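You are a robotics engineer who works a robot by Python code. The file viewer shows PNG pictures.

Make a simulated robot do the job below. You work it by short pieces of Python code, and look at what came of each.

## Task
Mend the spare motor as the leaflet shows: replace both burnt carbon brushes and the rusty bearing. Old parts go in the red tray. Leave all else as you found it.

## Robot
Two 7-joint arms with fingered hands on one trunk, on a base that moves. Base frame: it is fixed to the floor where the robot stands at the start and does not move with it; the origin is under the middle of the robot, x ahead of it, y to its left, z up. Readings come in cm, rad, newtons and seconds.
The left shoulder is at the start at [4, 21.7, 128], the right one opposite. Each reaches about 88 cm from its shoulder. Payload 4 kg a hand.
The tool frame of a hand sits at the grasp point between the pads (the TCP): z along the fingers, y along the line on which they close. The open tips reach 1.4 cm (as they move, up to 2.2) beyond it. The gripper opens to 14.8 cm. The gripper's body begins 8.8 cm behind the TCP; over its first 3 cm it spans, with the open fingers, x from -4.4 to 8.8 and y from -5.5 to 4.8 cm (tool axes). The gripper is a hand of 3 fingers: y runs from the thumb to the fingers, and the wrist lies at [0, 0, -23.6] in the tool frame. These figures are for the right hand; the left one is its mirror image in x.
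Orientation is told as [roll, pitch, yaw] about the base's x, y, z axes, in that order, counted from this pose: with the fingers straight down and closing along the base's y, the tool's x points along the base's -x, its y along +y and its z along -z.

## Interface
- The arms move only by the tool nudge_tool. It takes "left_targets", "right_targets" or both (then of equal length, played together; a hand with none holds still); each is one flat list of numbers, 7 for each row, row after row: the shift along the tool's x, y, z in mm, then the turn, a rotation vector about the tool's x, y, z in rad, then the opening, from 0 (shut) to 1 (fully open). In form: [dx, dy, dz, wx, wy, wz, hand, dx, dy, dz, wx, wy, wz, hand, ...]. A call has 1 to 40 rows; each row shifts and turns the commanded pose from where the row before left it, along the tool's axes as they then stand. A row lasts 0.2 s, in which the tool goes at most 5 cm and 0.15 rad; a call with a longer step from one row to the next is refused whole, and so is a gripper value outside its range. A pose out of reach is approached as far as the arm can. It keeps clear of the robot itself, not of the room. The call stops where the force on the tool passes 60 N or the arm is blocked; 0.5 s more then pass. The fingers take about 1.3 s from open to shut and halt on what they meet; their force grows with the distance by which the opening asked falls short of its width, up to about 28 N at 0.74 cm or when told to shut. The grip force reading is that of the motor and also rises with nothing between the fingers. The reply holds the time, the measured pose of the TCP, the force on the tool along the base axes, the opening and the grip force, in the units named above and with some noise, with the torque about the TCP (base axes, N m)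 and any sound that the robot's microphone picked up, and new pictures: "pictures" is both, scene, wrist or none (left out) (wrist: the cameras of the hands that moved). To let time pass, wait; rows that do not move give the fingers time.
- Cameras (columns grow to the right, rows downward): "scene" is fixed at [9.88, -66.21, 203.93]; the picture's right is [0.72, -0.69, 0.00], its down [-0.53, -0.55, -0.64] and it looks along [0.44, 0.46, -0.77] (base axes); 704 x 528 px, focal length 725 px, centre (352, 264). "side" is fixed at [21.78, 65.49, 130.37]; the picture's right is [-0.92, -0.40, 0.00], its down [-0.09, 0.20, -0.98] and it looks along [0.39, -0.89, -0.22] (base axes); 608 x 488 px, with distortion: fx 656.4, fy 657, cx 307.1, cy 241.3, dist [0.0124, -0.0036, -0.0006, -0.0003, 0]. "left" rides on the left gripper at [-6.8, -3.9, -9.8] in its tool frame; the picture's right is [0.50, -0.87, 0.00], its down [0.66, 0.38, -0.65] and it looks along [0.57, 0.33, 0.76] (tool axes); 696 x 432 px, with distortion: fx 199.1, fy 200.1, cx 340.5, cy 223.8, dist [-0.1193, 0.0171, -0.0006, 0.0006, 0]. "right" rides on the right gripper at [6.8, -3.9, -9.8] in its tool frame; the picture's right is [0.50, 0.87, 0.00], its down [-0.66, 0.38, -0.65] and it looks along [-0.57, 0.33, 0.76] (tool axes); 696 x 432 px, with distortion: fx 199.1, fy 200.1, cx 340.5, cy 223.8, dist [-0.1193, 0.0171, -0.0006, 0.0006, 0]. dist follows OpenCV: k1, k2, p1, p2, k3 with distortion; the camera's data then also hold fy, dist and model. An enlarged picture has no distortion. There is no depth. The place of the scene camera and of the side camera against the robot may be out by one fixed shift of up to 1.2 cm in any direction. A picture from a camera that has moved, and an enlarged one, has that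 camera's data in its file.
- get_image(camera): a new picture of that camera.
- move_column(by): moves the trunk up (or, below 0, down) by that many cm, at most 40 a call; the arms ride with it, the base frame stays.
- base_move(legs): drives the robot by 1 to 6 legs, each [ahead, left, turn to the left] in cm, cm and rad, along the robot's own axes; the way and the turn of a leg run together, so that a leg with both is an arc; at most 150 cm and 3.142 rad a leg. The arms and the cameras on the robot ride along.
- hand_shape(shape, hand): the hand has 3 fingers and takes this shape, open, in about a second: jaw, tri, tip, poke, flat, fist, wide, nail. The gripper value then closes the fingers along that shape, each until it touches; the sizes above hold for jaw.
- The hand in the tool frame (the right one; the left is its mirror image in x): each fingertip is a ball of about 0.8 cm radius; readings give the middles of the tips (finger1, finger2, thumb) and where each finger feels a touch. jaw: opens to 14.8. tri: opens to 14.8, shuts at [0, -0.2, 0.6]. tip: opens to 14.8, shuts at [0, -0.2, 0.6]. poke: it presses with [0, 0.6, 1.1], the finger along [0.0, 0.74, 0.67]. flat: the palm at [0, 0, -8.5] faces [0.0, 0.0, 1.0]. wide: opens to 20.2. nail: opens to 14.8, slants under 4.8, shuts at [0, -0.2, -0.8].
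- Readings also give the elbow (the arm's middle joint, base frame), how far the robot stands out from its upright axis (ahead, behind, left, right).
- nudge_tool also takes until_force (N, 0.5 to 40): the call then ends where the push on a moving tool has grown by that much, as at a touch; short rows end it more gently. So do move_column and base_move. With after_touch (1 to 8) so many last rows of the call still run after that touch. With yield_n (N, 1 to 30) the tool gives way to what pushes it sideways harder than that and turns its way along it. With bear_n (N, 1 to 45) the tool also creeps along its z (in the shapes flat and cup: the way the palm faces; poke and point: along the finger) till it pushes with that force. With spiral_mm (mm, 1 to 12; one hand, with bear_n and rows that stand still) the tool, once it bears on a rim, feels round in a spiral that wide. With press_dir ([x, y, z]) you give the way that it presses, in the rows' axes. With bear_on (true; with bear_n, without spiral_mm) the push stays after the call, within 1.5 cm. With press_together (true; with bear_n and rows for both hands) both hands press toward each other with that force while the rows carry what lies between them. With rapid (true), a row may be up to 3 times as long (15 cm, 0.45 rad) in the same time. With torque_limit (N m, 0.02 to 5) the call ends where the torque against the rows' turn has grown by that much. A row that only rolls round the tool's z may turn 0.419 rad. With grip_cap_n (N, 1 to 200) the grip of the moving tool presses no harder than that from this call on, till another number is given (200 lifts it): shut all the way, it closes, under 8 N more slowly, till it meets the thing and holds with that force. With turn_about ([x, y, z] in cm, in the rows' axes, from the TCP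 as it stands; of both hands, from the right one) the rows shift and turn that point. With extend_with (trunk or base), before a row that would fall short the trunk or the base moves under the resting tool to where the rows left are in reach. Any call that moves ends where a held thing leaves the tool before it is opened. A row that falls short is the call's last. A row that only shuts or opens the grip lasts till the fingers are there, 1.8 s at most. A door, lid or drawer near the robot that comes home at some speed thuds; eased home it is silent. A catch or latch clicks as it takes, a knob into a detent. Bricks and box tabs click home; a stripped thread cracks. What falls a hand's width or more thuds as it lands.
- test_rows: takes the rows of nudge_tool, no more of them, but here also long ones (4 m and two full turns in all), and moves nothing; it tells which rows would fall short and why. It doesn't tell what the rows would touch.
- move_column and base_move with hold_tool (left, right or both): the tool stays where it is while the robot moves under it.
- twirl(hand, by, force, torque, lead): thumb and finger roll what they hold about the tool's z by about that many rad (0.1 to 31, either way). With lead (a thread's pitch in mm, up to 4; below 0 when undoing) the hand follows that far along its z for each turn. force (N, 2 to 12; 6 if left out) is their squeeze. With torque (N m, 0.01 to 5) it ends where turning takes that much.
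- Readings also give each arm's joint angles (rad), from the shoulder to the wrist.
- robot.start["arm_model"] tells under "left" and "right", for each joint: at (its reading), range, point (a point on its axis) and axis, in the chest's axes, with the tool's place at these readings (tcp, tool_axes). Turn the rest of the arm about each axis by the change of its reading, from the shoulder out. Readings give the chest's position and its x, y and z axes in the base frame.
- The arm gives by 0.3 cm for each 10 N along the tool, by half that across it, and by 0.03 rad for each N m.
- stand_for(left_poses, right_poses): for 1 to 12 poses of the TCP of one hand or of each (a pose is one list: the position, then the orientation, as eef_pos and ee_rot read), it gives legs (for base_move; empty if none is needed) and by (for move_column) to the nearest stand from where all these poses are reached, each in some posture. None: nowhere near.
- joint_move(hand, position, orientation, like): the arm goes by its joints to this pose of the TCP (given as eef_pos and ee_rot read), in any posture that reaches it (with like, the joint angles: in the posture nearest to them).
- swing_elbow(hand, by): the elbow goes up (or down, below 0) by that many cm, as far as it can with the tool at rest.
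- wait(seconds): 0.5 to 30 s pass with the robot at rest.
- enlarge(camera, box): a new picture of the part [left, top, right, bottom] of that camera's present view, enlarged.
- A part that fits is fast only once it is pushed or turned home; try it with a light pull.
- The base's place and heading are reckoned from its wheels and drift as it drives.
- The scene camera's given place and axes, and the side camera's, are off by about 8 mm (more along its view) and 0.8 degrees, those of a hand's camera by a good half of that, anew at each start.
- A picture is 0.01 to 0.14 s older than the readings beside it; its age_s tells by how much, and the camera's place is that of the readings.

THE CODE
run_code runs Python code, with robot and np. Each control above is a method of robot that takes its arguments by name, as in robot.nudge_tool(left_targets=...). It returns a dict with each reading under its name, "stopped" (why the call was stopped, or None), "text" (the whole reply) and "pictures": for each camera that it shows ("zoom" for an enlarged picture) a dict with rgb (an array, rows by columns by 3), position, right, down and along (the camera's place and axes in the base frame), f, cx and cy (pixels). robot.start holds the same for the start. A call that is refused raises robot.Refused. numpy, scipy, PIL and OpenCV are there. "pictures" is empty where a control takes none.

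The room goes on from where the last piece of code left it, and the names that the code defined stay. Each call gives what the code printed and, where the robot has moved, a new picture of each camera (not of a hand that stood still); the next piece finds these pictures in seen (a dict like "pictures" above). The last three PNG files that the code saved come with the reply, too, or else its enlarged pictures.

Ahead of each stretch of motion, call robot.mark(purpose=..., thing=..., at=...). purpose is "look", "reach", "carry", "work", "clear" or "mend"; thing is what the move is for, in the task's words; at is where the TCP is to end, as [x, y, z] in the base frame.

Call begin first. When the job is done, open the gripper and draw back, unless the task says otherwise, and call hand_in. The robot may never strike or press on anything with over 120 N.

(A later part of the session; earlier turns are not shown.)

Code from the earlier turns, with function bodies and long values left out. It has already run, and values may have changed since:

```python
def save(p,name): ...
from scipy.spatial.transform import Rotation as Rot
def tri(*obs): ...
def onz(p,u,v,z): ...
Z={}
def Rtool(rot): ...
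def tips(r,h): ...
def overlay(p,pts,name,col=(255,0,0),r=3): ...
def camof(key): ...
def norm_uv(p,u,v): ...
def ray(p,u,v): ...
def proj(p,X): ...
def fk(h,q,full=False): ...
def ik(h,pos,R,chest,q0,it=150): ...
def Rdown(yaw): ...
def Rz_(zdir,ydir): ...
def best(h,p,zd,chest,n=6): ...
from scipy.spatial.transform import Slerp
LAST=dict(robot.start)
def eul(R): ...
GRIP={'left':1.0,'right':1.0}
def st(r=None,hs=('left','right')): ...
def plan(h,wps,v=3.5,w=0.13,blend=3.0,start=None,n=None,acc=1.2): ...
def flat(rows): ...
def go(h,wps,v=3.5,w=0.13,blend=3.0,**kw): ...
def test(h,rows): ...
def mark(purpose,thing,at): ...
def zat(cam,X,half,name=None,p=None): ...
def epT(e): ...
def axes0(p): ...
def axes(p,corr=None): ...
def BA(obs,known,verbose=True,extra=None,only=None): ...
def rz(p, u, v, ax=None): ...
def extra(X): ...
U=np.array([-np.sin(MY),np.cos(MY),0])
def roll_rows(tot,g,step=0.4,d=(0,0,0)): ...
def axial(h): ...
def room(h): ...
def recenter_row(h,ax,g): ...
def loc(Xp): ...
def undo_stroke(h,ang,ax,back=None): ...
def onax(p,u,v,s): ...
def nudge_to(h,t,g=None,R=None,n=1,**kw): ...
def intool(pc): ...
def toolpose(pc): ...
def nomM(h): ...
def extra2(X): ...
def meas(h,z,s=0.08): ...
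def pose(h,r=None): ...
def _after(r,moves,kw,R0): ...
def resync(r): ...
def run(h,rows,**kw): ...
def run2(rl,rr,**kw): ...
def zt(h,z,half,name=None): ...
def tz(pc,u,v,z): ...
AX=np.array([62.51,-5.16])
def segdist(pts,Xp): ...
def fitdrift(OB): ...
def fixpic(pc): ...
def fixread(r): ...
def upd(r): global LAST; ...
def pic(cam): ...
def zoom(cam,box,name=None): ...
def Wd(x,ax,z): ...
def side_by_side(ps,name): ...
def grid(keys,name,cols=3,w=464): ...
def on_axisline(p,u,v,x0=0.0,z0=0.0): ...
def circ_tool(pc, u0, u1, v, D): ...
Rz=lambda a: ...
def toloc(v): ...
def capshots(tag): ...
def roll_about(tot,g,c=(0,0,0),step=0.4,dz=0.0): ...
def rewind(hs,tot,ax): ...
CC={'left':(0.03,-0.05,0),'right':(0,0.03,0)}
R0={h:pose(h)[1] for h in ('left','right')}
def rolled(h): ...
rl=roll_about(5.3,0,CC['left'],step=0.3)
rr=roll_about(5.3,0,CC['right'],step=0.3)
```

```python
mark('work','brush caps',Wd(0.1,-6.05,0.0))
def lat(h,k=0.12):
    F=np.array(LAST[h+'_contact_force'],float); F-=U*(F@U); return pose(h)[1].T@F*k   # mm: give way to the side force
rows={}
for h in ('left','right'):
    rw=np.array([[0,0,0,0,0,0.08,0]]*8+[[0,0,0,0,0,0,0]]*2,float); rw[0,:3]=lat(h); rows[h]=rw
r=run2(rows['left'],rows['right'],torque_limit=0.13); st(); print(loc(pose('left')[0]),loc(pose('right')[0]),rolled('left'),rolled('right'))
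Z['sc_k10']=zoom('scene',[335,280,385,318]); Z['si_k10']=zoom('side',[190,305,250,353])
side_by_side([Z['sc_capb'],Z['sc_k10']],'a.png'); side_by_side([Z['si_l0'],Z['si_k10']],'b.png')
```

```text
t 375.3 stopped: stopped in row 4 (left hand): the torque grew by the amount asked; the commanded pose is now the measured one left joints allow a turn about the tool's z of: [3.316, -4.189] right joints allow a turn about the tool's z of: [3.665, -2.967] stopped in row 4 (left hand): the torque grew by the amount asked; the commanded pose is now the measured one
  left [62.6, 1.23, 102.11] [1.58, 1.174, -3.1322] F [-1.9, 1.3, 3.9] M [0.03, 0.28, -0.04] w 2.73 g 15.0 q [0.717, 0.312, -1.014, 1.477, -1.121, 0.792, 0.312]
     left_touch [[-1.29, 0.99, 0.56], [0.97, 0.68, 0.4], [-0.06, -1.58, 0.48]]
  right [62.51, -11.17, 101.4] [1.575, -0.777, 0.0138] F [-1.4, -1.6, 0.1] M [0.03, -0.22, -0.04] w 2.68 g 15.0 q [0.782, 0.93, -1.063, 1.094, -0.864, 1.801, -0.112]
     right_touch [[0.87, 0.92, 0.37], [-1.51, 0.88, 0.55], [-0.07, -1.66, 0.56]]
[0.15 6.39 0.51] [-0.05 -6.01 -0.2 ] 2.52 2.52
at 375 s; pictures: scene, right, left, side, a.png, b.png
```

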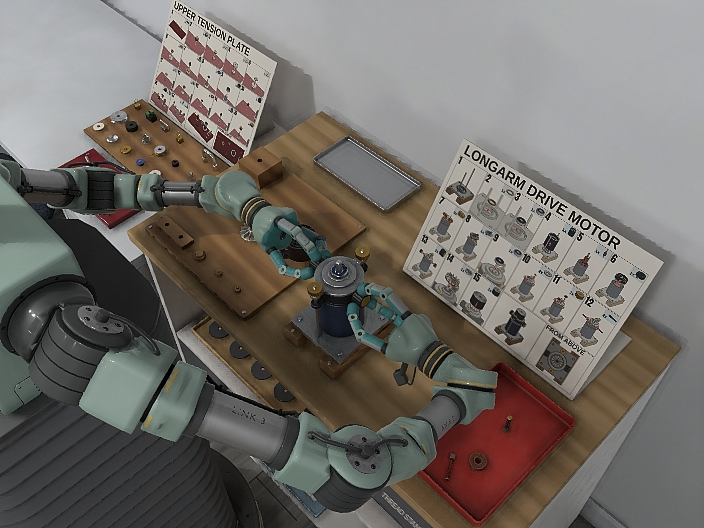

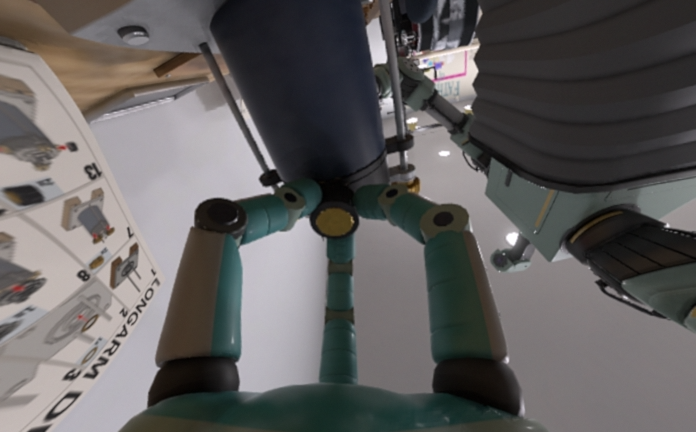

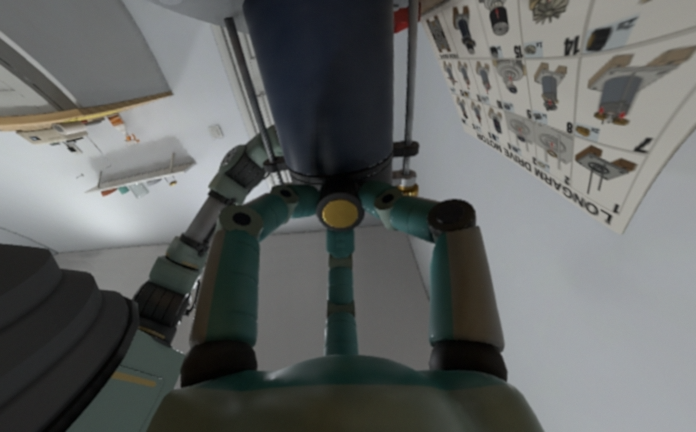

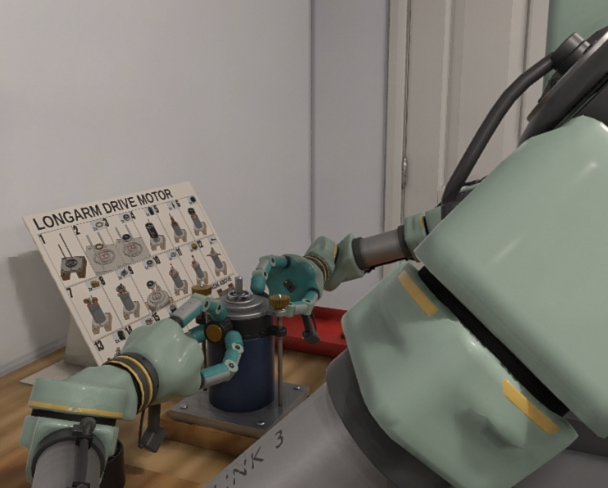

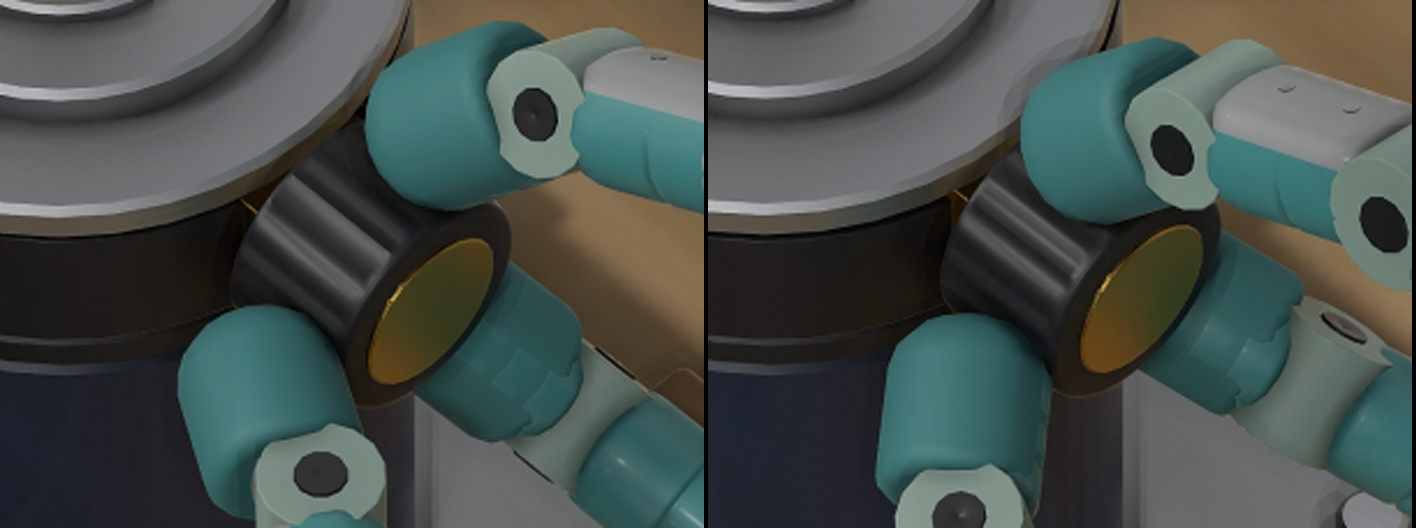

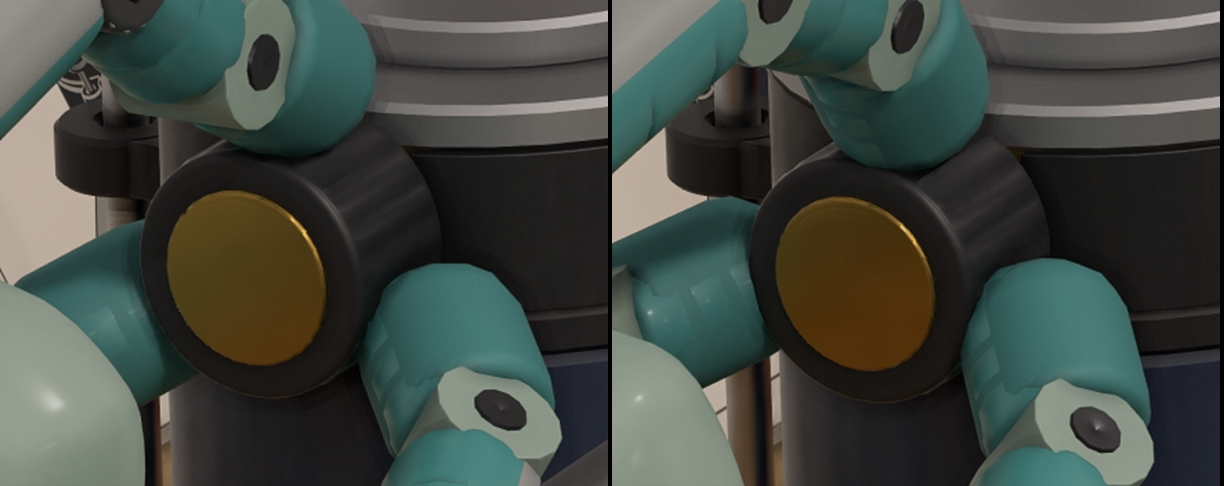

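```python
Z['sc_fan']=zat('scene',[65.7,26.0,88],24,'a.png'); Z['sc_cov']=zat('scene',[69.6,15,90],28,'b.png')
sc=pic('scene'); print(onz(sc,152,97,86),onz(sc,248,165,86))
pl,Rl=pose('left'); pr,Rr_=pose('right')
wl=[(pl+U*4.5,None,0.3),([61,22,108],Slerp([0,1],Rot.from_matrix([Rl,Rdown(2.2)]))(0.5).as_matrix(),0.3),([56,53,108],Rdown(2.2),0.3)]
wr=[(pr-U*5,None,0.3),([62,-19,112],Slerp([0,1],Rot.from_matrix([Rr_,Rdown(2.09)]))(0.6).as_matrix(),0.35),([63,-4,114],Rdown(2.09),0.45),([65,15,110],None,0.5),([65.7,26,96],None,0.5)]
rr=plan('right',wr,v=3.8,w=0.14,blend=4); rl=plan('left',wl,v=3.8,w=0.14,blend=4)
print(len(rl),len(rr))
print(robot.test_rows(left_targets=flat(rl))['text']); print(robot.test_rows(right_targets=flat(rr))['text'])
print([k for k in LAST if 'elbow' in k],LAST.get('right_elbow'))
```

```text
[77.43 82.32 86.  ] [79.01 44.59 86.  ]
17 27
every row is in reach
left fingertips at the last pose, as now bent (base frame): [[53.8, 53.2, 107.2], [56.0, 51.1, 107.3], [57.6, 54.0, 107.3]]
right hand would fall short: row 23, 24, 25, 26, 27 (row 23: the arm would meet the other arm; short by 0.5 cm and 0.0 rad; the last pose is in reach with the trunk moved by -15.0 cm; with extend_with the robot looks for a place from which the rows are in reach)
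right fingertips at the last pose, as now bent (base frame): [[65.5, 23.9, 95.5], [63.7, 26.6, 95.3], [67.5, 26.5, 95.3]]
['left_elbow', 'right_elbow'] [36.35, -34.9, 111.93]
at 375 s; pictures: scene, side, a.png, b.png
```

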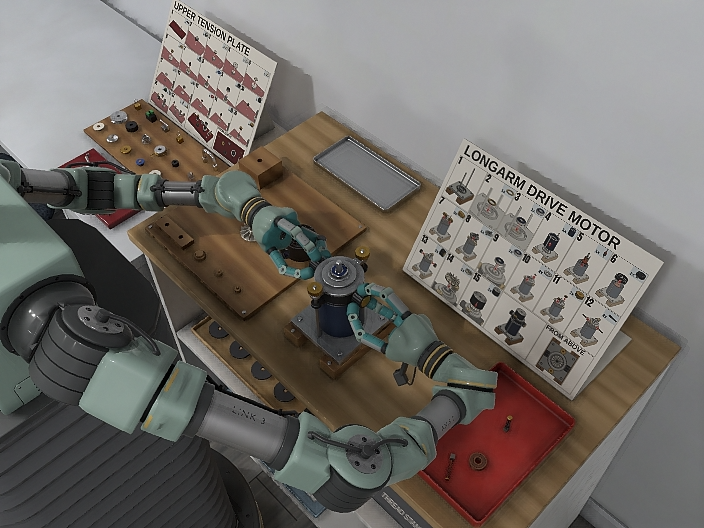

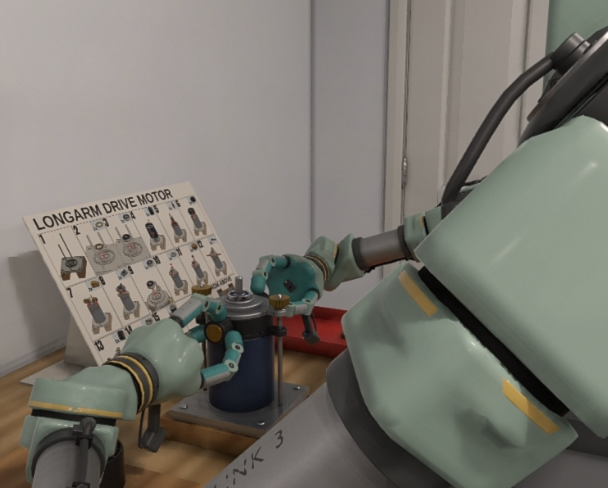

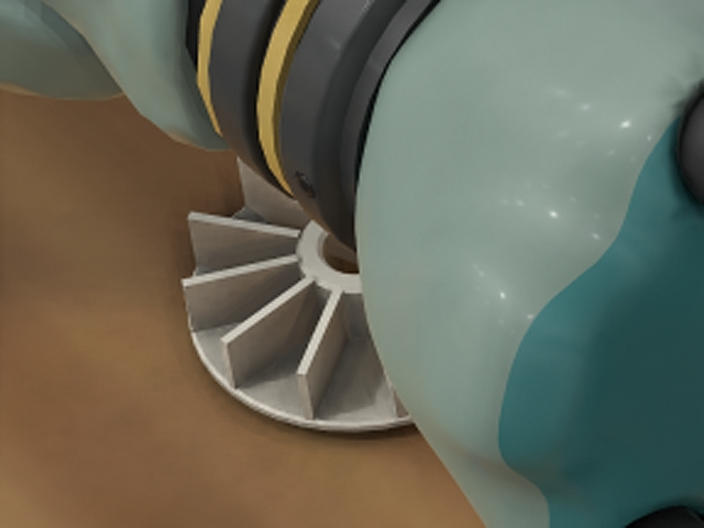

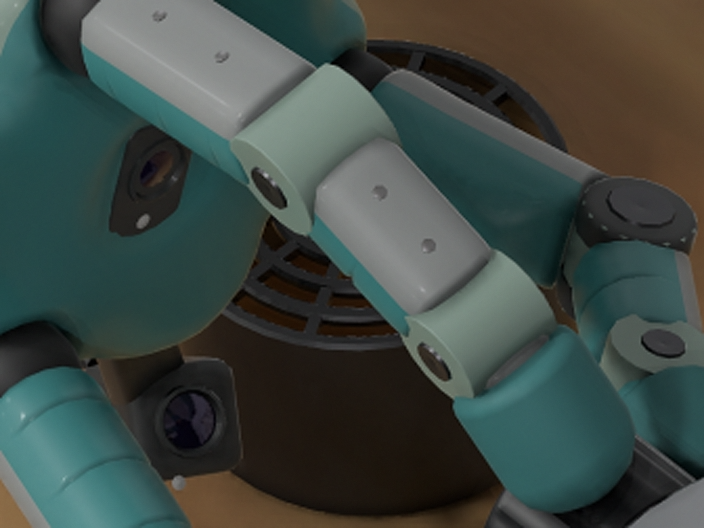

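```python
wl=[(pl+U*4.5+[0,0,0.3],None,0.3),([61,22,109],Slerp([0,1],Rot.from_matrix([Rl,Rdown(2.2)]))(0.5).as_matrix(),0.3),([56,53,108],Rdown(2.2),0.3)]
wr=[(pr-U*5,None,0.3),([62,-19,112],Slerp([0,1],Rot.from_matrix([Rr_,Rdown(2.09)]))(0.6).as_matrix(),0.35),([63,-4,114],Rdown(2.09),0.45),([65,15,110],None,0.5),([65.7,26,100],None,0.5)]
g0=dict(GRIP); GRIP['left']=GRIP['right']=0.3
rr=plan('right',wr,v=3.8,w=0.14,blend=4); rl=plan('left',wl,v=3.8,w=0.14,blend=4); GRIP.update(g0)
op=[[0,0,0,0,0,0,0.3]]
rl=np.vstack([op,rl]); rr=np.vstack([op,rr]); n=len(rr); rlp=np.vstack([rl]+op*(n-len(rl)))
t=robot.test_rows(left_targets=flat(rlp),right_targets=flat(rr))['text']; print(t)
if 'every row is in reach' in t:
    mark('reach','fan',[65.7,26,100])
    r=run2(rl,rr); st(); print(LAST['right_elbow'],LAST['left_elbow'])
    Z['r_fan']=zt('right',11.5,70,'a.png')
    Z['sc_k11']=zoom('scene',[310,240,390,310]); Z['si_k11']=zoom('side',[170,255,310,365])
    side_by_side([Z['sc_cap'],Z['sc_k11']],'b.png'); side_by_side([Z['si_m'],Z['si_k11']],'c.png')
```

```text
every row is in reach
left fingertips at the last pose, as now bent (base frame): [[53.8, 53.2, 107.2], [56.0, 51.1, 107.3], [57.6, 54.0, 107.3]]
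right fingertips at the last pose, as now bent (base frame): [[65.5, 23.9, 99.5], [63.7, 26.6, 99.3], [67.5, 26.6, 99.4]]
t 383.5 stopped: None left joints allow a turn about the tool's z of: [3.84, -2.269] right joints allow a turn about the tool's z of: [3.142, -3.142]
  left [55.97, 53.17, 107.77] [-0.003, 0.004, 2.1998] F [-0.9, -0.3, -0.3] M [0.01, -0.04, -0.02] w 4.32 g 0.0 q [1.866, 1.225, -1.801, 2.007, -2.082, 1.906, 0.785]
  right [65.85, 26.07, 99.86] [0.009, 0.002, 2.0908] F [-0.3, -0.3, -0.6] M [-0.01, 0.03, -0.02] w 7.36 g 0.0 q [1.468, -0.11, -1.534, 1.161, -2.304, 1.922, 0.129]
[54.36, -0.26, 124.11] [33.08, 69.53, 131.35]
at 383 s; pictures: scene, right, left, side, a.png, b.png, c.png
```

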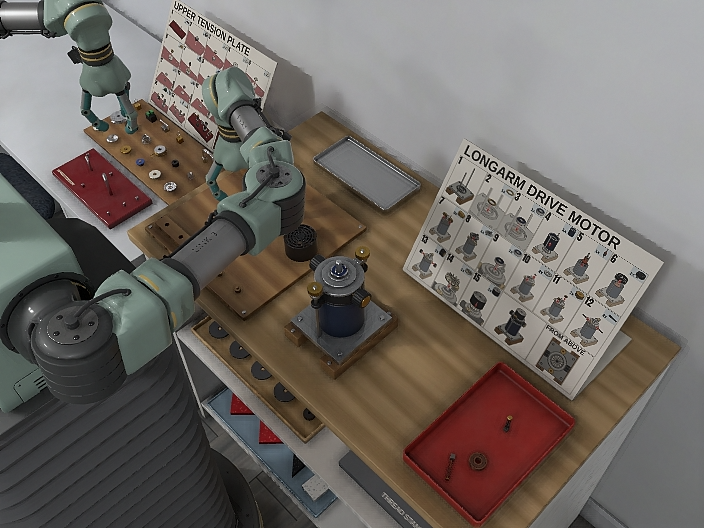

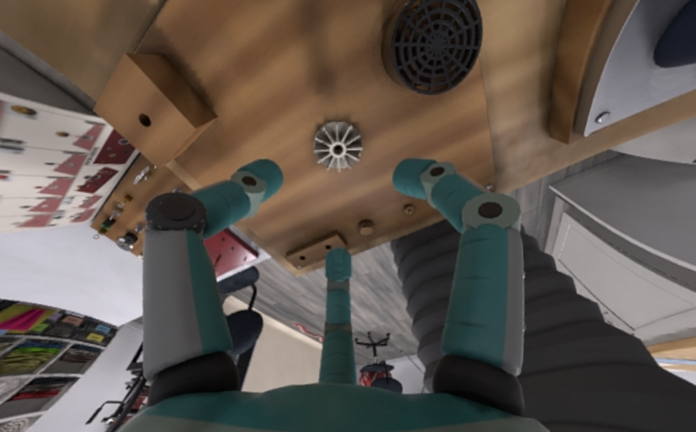

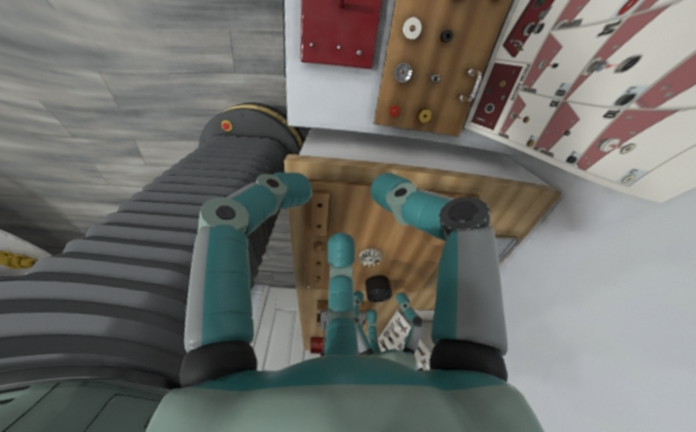

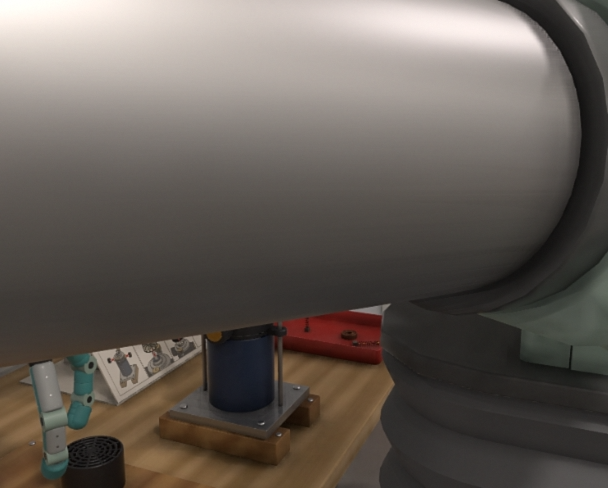

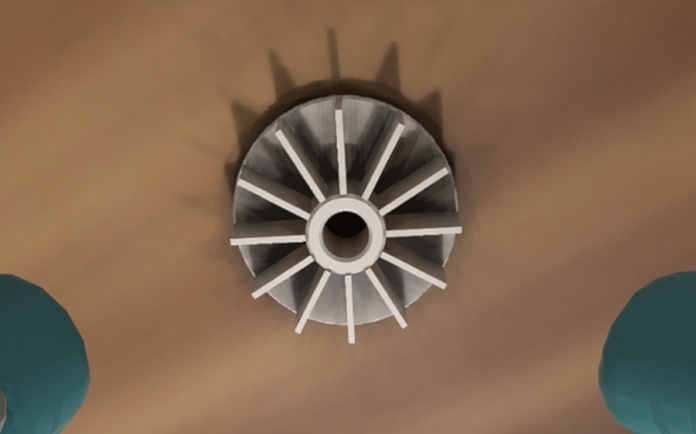

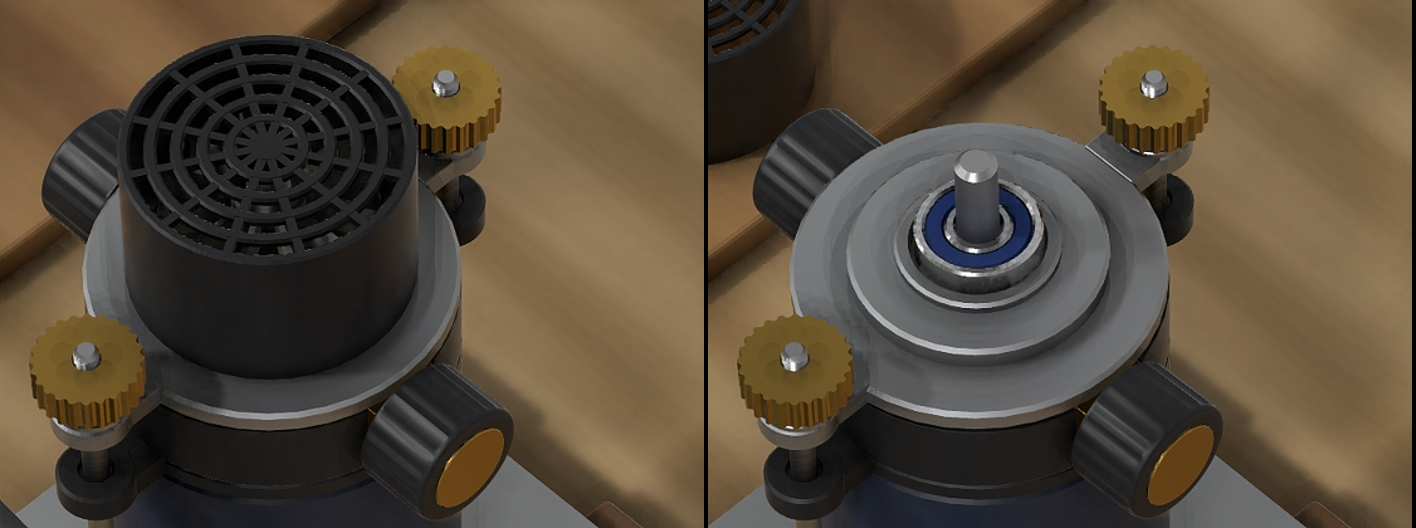

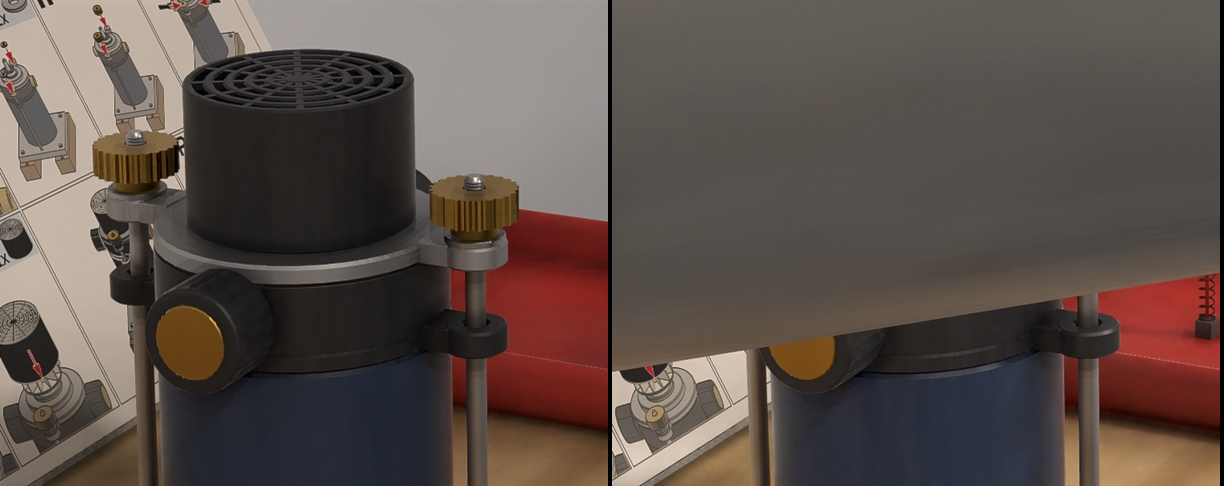

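```python
f,e=tri((Z['r_fan'],346,234),(Z['sc_fan'],345,254)); print(f,e,onz(Z['r_fan'],346,234,88.6),onz(Z['r_fan'],345,210,87.3))
fx=np.array([f[0],f[1],88.75])
mark('reach','fan',fx)
r=go('right',[(fx+[0,0,4],Rdown(2.09+0.26),0.46),(fx+[0,0,0.9],None,0.45)],v=2.5,w=0.1,blend=1); st(hs=['right']); print(LAST['right_elbow'],pose('right')[0])
Z['r_fan2']=zt('right',0.9,80,'a.png')
```

```text
[65.71 26.12 88.24] [0.07, 0.07] [65.87 25.99 88.6 ] [65.96 25.97 87.3 ]
t 385.1 stopped: None right joints allow a turn about the tool's z of: [3.316, -2.967]
  right [65.67, 26.24, 89.68] [0.002, -0.001, 2.3498] F [0.4, -0.1, -0.2] M [0.01, 0.04, 0.0] w 6.62 g 0.0 q [1.286, -0.134, -1.595, 1.063, -2.361, 1.737, -0.096]
[53.0, 0.71, 117.87] [65.69 26.19 89.67]
at 385 s; pictures: scene, right, side, a.png
```

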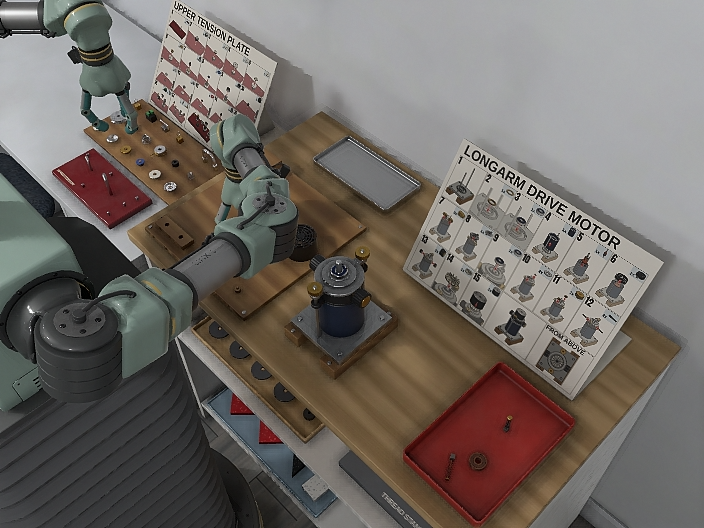

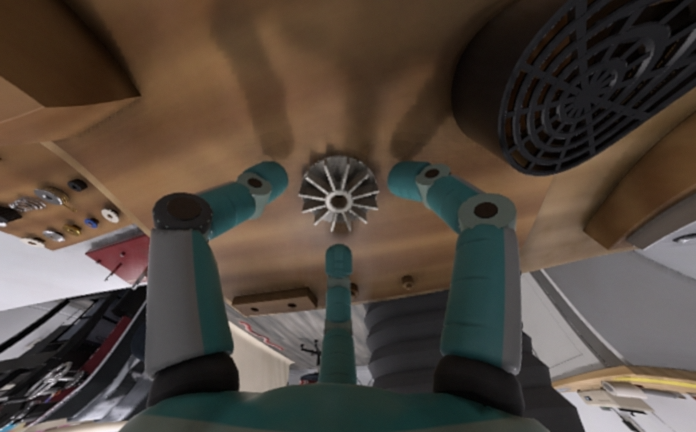

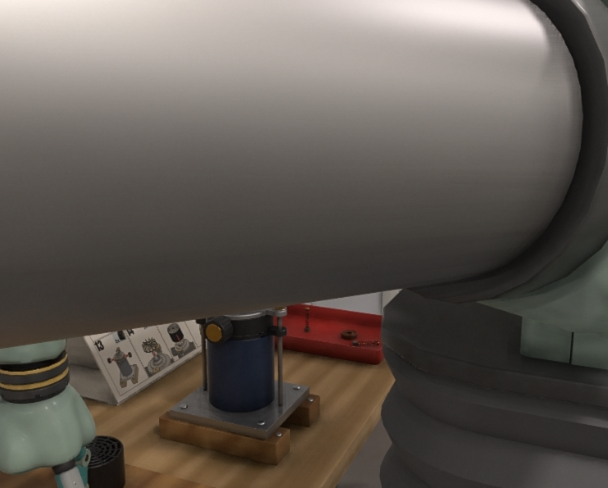

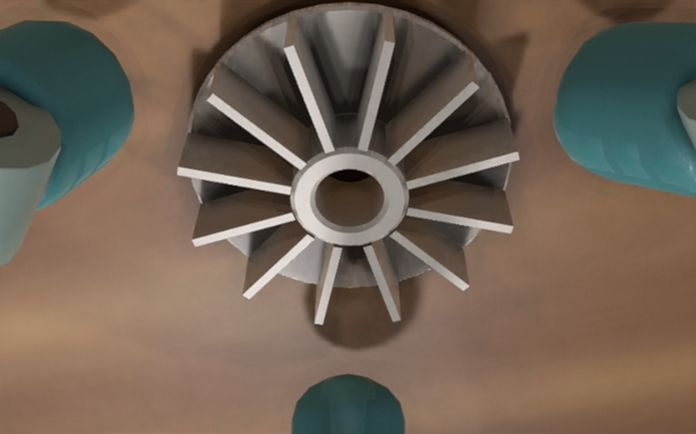

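```python
f2,e=tri((Z['r_fan'],346,234),(Z['r_fan2'],350,199),(Z['sc_fan'],345,254)); print(f2,e,onz(Z['r_fan2'],350,199,88.3),onz(Z['r_fan2'],350,199,88.45))
for z in (1.2,1.4): print(z,tz(Z['r_fan2'],350,199,z),np.linalg.norm(tz(Z['r_fan2'],178,172,z)-tz(Z['r_fan2'],512,229,z)))
t=np.array([*onz(Z['r_fan2'],350,199,88.35)[:2],88.72])
mark('reach','fan',t)
r=nudge_to('right',t,g=0.42,n=3,until_force=3); st(hs=['right'])
r=run('right',[[0,0,0,0,0,0,0]],grip_cap_n=15); st(hs=['right']); print(LAST['right_fingertips'],pose('right')[0])
Z['r_fan3']=zt('right',0.5,80,'a.png')
```

```text
[65.69 26.12 88.27] [0.1, 0.05, 0.05] [65.66 26.16 88.3 ] [65.76 26.13 88.45]
1.2 [ 0.17 -0.05  1.2 ] 5.262090839200707
1.4 [0.05 0.01 1.4 ] 5.360083954566384
t 386.4 stopped: None right joints allow a turn about the tool's z of: [3.316, -2.967]
  right [65.84, 26.13, 88.74] [0.002, -0.001, 2.3498] F [-0.1, -0.1, 0.7] M [0.01, 0.08, 0.02] w 6.13 g 0.0 q [1.271, -0.138, -1.6, 1.038, -2.363, 1.717, -0.105]
     right_touch [None, [-3.39, 1.81, 1.58], None]
t 387.5 stopped: None right joints allow a turn about the tool's z of: [3.316, -2.967]
  right [65.82, 26.15, 88.69] [0.002, -0.001, 2.3488] F [-0.1, -0.7, 0.0] M [0.01, 0.02, -0.03] w 4.56 g 15.4 q [1.269, -0.138, -1.6, 1.037, -2.363, 1.717, -0.105]
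     right_mean force [-0.5, -0.36, 1.76]
     right_touch [[2.19, 1.46, 0.49], [-2.29, 1.22, 0.54], [0.03, -2.26, 0.57]]
[[2.75, 1.54, 0.53], [-2.65, 1.53, 0.58], [-0.04, -2.79, 0.64]] [65.76 26.15 88.72]
at 387 s; pictures: scene, right, side, a.png
```

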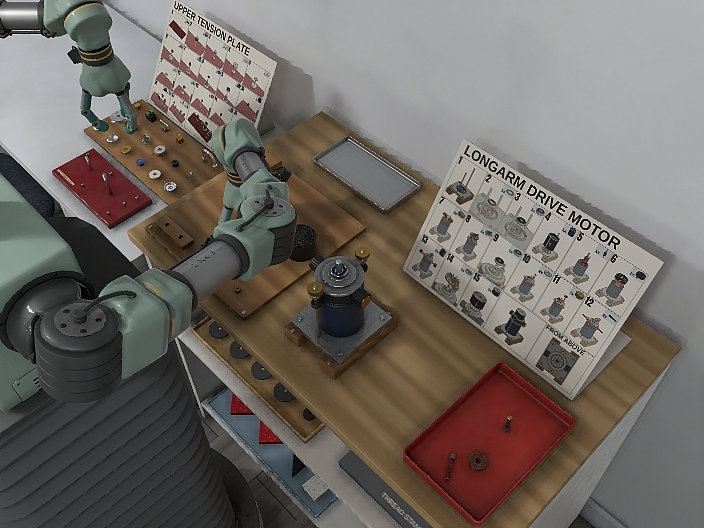

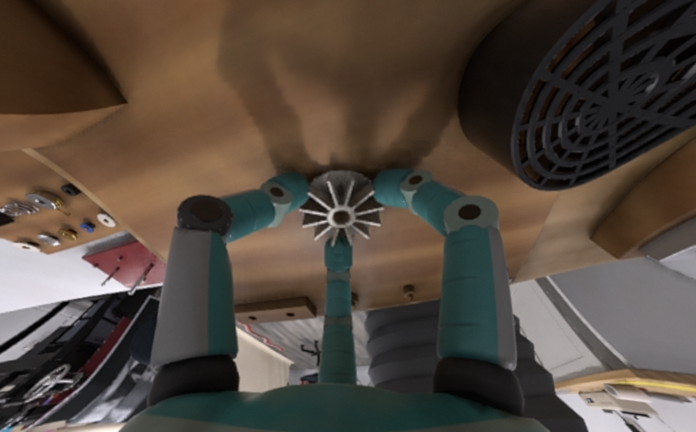

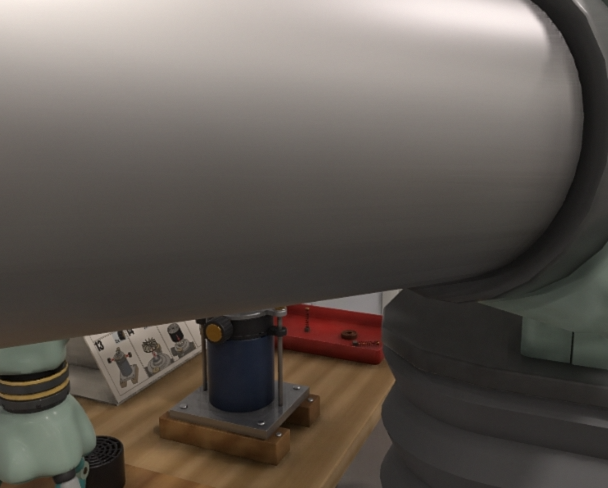

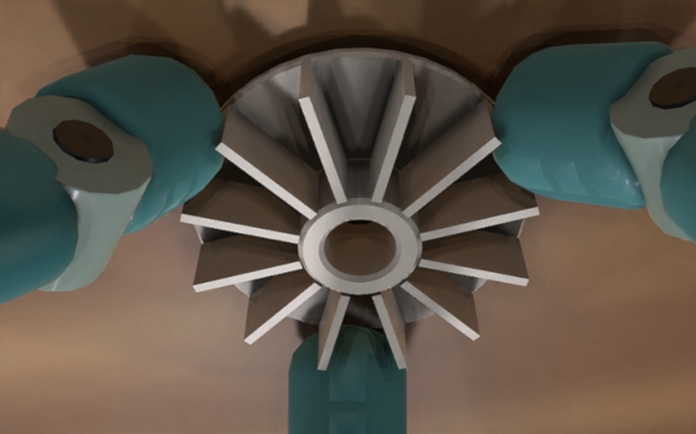

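```python
p,_=pose('right')
t=np.array([AX[0]+0.1,AX[1],114.6])
mark('carry','fan',[AX[0]+0.1,AX[1],106.3])
rr=plan('right',[(p+[0,0,6],None,0),([64.5,14,112],Rdown(2.2),0),(t+[0,3,0.5],Rdown(2.09),0),(t,None,0)],v=3.8,w=0.14,blend=4)
print(robot.test_rows(right_targets=flat(rr))['text'])
r=run('right',rr); st(hs=['right']); print(pose('right')[0])
Z['r_fan4']=zt('right',4,80,'a.png'); Z['sc_fan4']=zat('scene',[AX[0],AX[1],110],40,'b.png')
```

```text
every row is in reach
right fingertips at the last pose, as now bent (base frame): [[62.4, -8.8, 114.1], [59.7, -4.1, 114.0], [64.9, -4.3, 114.0]]
t 390.8 stopped: None right joints allow a turn about the tool's z of: [3.665, -2.967]
  right [62.43, -5.3, 114.63] [-0.003, -0.001, 2.0938] F [-0.1, -0.1, 0.1] M [0.03, 0.01, 0.0] w 4.5 g 15.0 q [1.754, 0.726, -1.485, 1.829, -2.133, 2.147, -0.143]
     right_touch [[2.27, 1.41, 0.47], [-2.3, 1.35, 0.53], [-0.04, -2.28, 0.56]]
[ 62.44  -5.29 114.63]
at 391 s; pictures: scene, right, side, a.png, b.png
```

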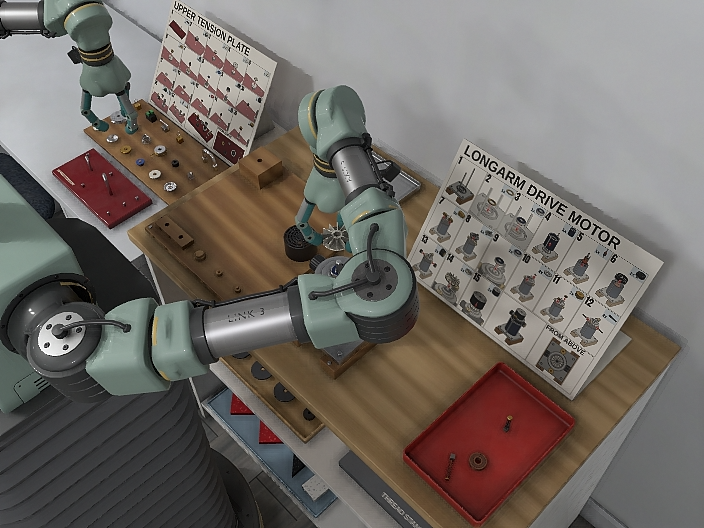

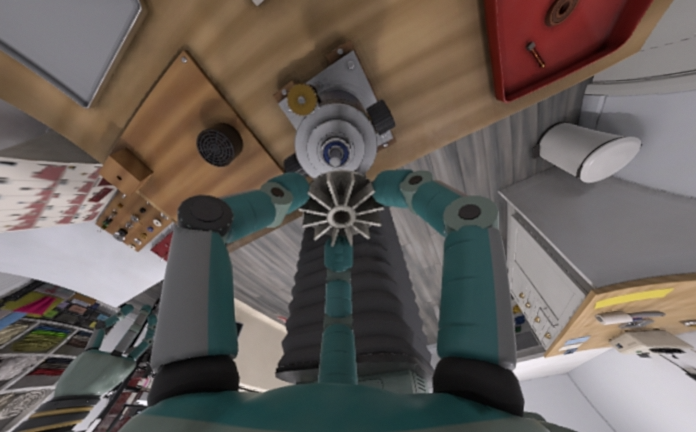

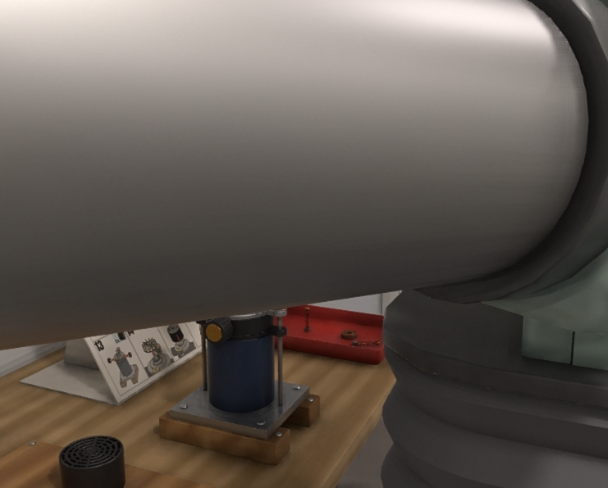

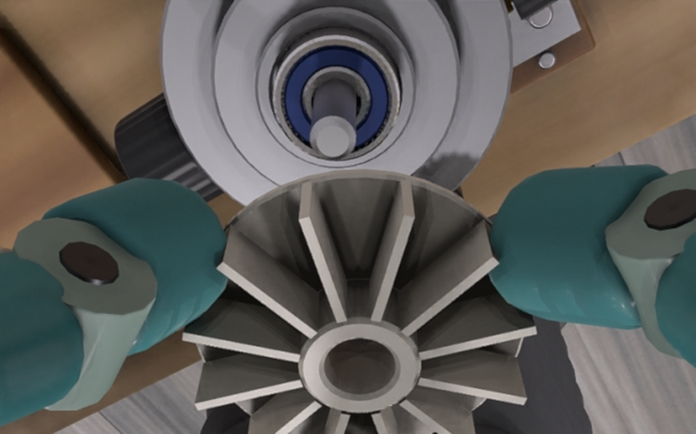

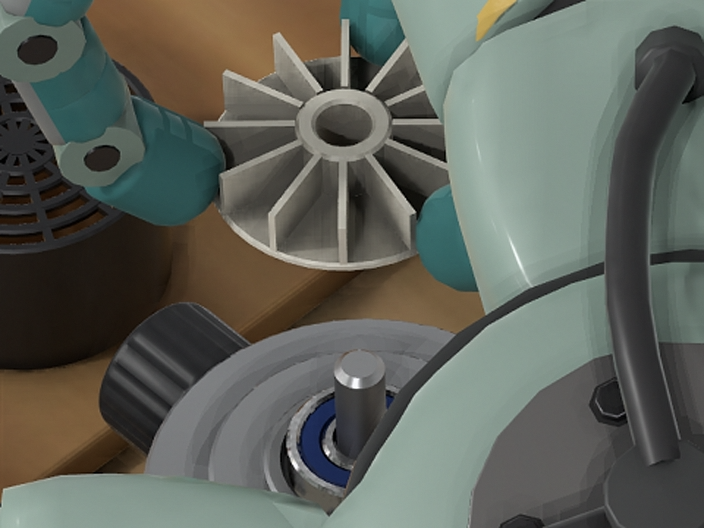

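```python
a=Z['r_fan4']; b=Z['sc_fan4']
hub,e1=tri((a,360,367),(b,343,124)); sh,e2=tri((a,333,137),(b,360,364)); print(hub,e1,sh,e2,hub-sh, hub-pose('right')[0])
# blade tips for tilt
ta=[(305,218),(408,218),(497,265),(536,331),(526,402),(220,265),(183,338),(196,406)]
tb=[(205,124),(221,178),(270,214),(343,229),(413,213),(224,71),(277,34),(345,20)]
for u in ta:
    best=min(((tri((a,*u),(b,*v))[1][0]+abs(tri((a,*u),(b,*v))[0][2]-hub[2])*0.2,v) for v in tb))
    print(u,best[1],tri((a,*u),(b,*best[1])))
print([onz(b,*v,hub[2]) for v in tb])
```

```text
[ 62.13  -5.37 114.54] [0.07, 0.07] [ 62.64  -4.98 106.84] [0.05, 0.05] [-0.51 -0.39  7.7 ] [-0.25 -0.13 -0.11]
(305, 218) (343, 229) (array([ 62.78,  -4.53, 110.33]), [0.02, 0.02])
(408, 218) (413, 213) (array([ 62.82,  -6.57, 112.38]), [0.04, 0.04])
(497, 265) (413, 213) (array([ 62.07,  -7.53, 113.68]), [0.14, 0.14])
(536, 331) (413, 213) (array([ 61.5 ,  -7.9 , 114.61]), [0.08, 0.08])
(526, 402) (343, 229) (array([ 60.33,  -7.27, 114.61]), [0.09, 0.09])
(220, 265) (345, 20) (array([ 64.18,  -3.79, 114.06]), [0.47, 0.47])
(183, 338) (345, 20) (array([ 63.92,  -3.49, 114.61]), [0.1, 0.1])
(196, 406) (277, 34) (array([ 62.78,  -2.86, 114.6 ]), [0.1, 0.1])
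[array([ 60.31,  -3.67, 114.54]), array([ 59.63,  -4.86, 114.54]), array([ 59.67,  -6.13, 114.54]), array([ 60.38,  -7.33, 114.54]), array([ 61.55,  -7.94, 114.54]), array([ 61.45,  -2.93, 114.54]), array([ 62.79,  -2.94, 114.54]), array([ 63.93,  -3.57, 114.54])]
at 391 s; pictures: none, as the robot has not moved
```

```python
p,R=pose('right')
t=np.array([p[0]+0.47,p[1]+0.35,108.8]); print(t)
mark('carry','fan',[t[0],t[1],106.2])
r=go('right',[(t+[0,0,1.5],None,0),(t,None,0)],v=2.0,blend=0.7); st(hs=['right']); print(pose('right')[0])
Z['r_fan5']=zt('right',2,80,'a.png'); Z['sc_fan5']=zat('scene',[AX[0],AX[1],107],30,'b.png')
```

```text
[ 62.85  -4.89 108.8 ]
t 392.3 stopped: None right joints allow a turn about the tool's z of: [3.491, -2.967]
  right [63.0, -4.93, 108.74] [-0.001, 0.001, 2.0908] F [-0.7, 0.2, 0.1] M [-0.01, 0.01, 0.0] w 4.5 g 14.5 q [1.611, 0.726, -1.475, 1.85, -2.211, 2.065, -0.089]
     right_touch [[2.31, 1.36, 0.52], [-2.22, 1.3, 0.49], [0.0, -2.22, 0.59]]
[ 62.91  -4.91 108.77]
at 392 s; pictures: scene, right, side, a.png, b.png
```

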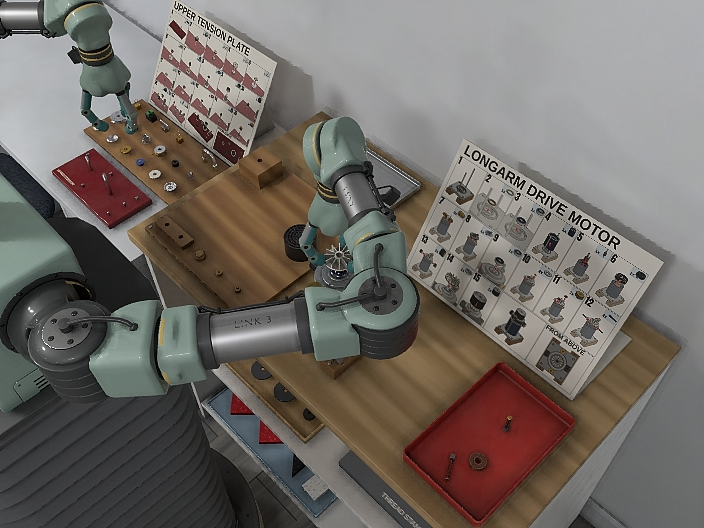

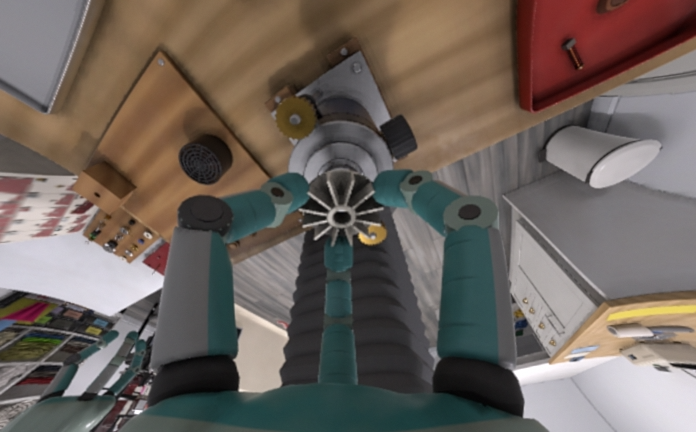

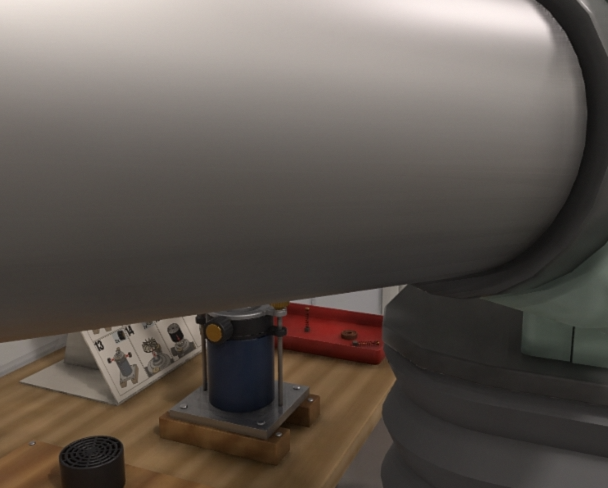

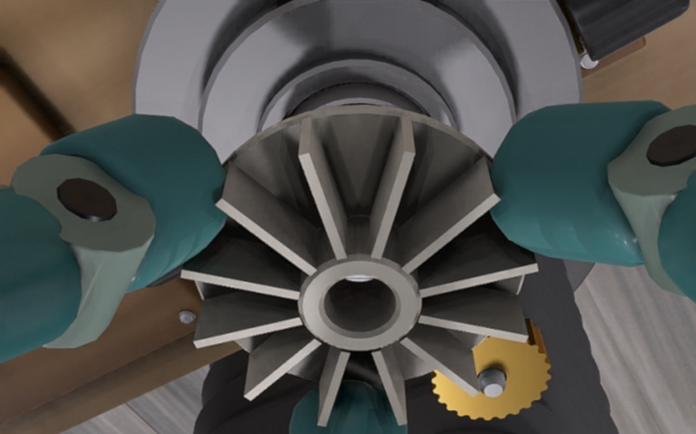

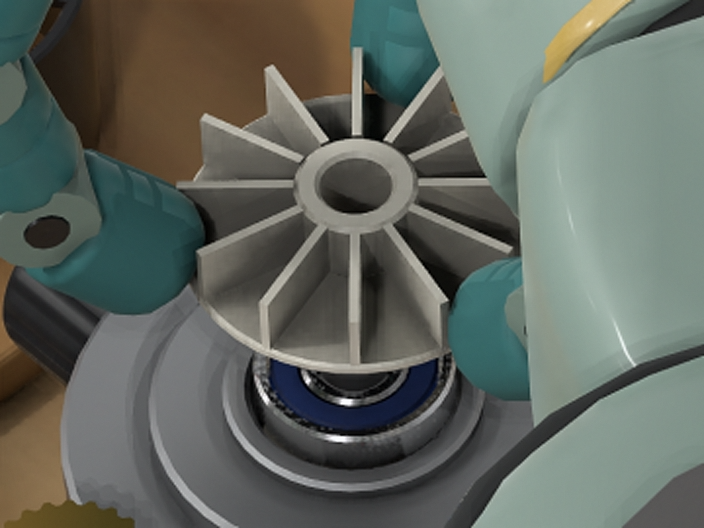

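```python
mark('carry','fan',[62.9,-4.9,106.1])
r=run('right',[[0,0,2,0,0,0,0]]*4+[[0,0,3.5,0,0,0,0]]*4+[[0,0,2,0,0,0,0]]*4,until_force=5); st(hs=['right']); print(pose('right')[0])
Z['r_fan6']=zt('right',1,80,'a.png'); Z['sc_fan6']=zoom('scene',[295,238,385,306]); side_by_side([Z['sc_f'],Z['sc_fan6']],'b.png')
```

```text
t 395.4 stopped: stopped in row 12 (right hand): the force on the tool changed by as much as was asked; the commanded pose now lies on the row's line, as far along as the tool got right joints allow a turn about the tool's z of: [3.491, -3.142] stopped in row 12 (right hand): the force on the tool changed by as much as was asked; the commanded pose now lies on the row's line, as far along as the tool got
  right [62.96, -4.95, 106.12] [-0.001, 0.0, 2.0908] F [-2.3, 0.2, 2.7] M [-0.01, 0.03, 0.02] w 4.58 g 14.9 q [1.557, 0.728, -1.484, 1.855, -2.234, 2.019, -0.065]
     right_touch [[2.19, 1.44, 0.51], [-2.29, 1.39, 0.55], [0.01, -2.31, 0.61]]
[ 62.96  -4.95 106.12]
at 395 s; pictures: scene, right, side, a.png, b.png
```

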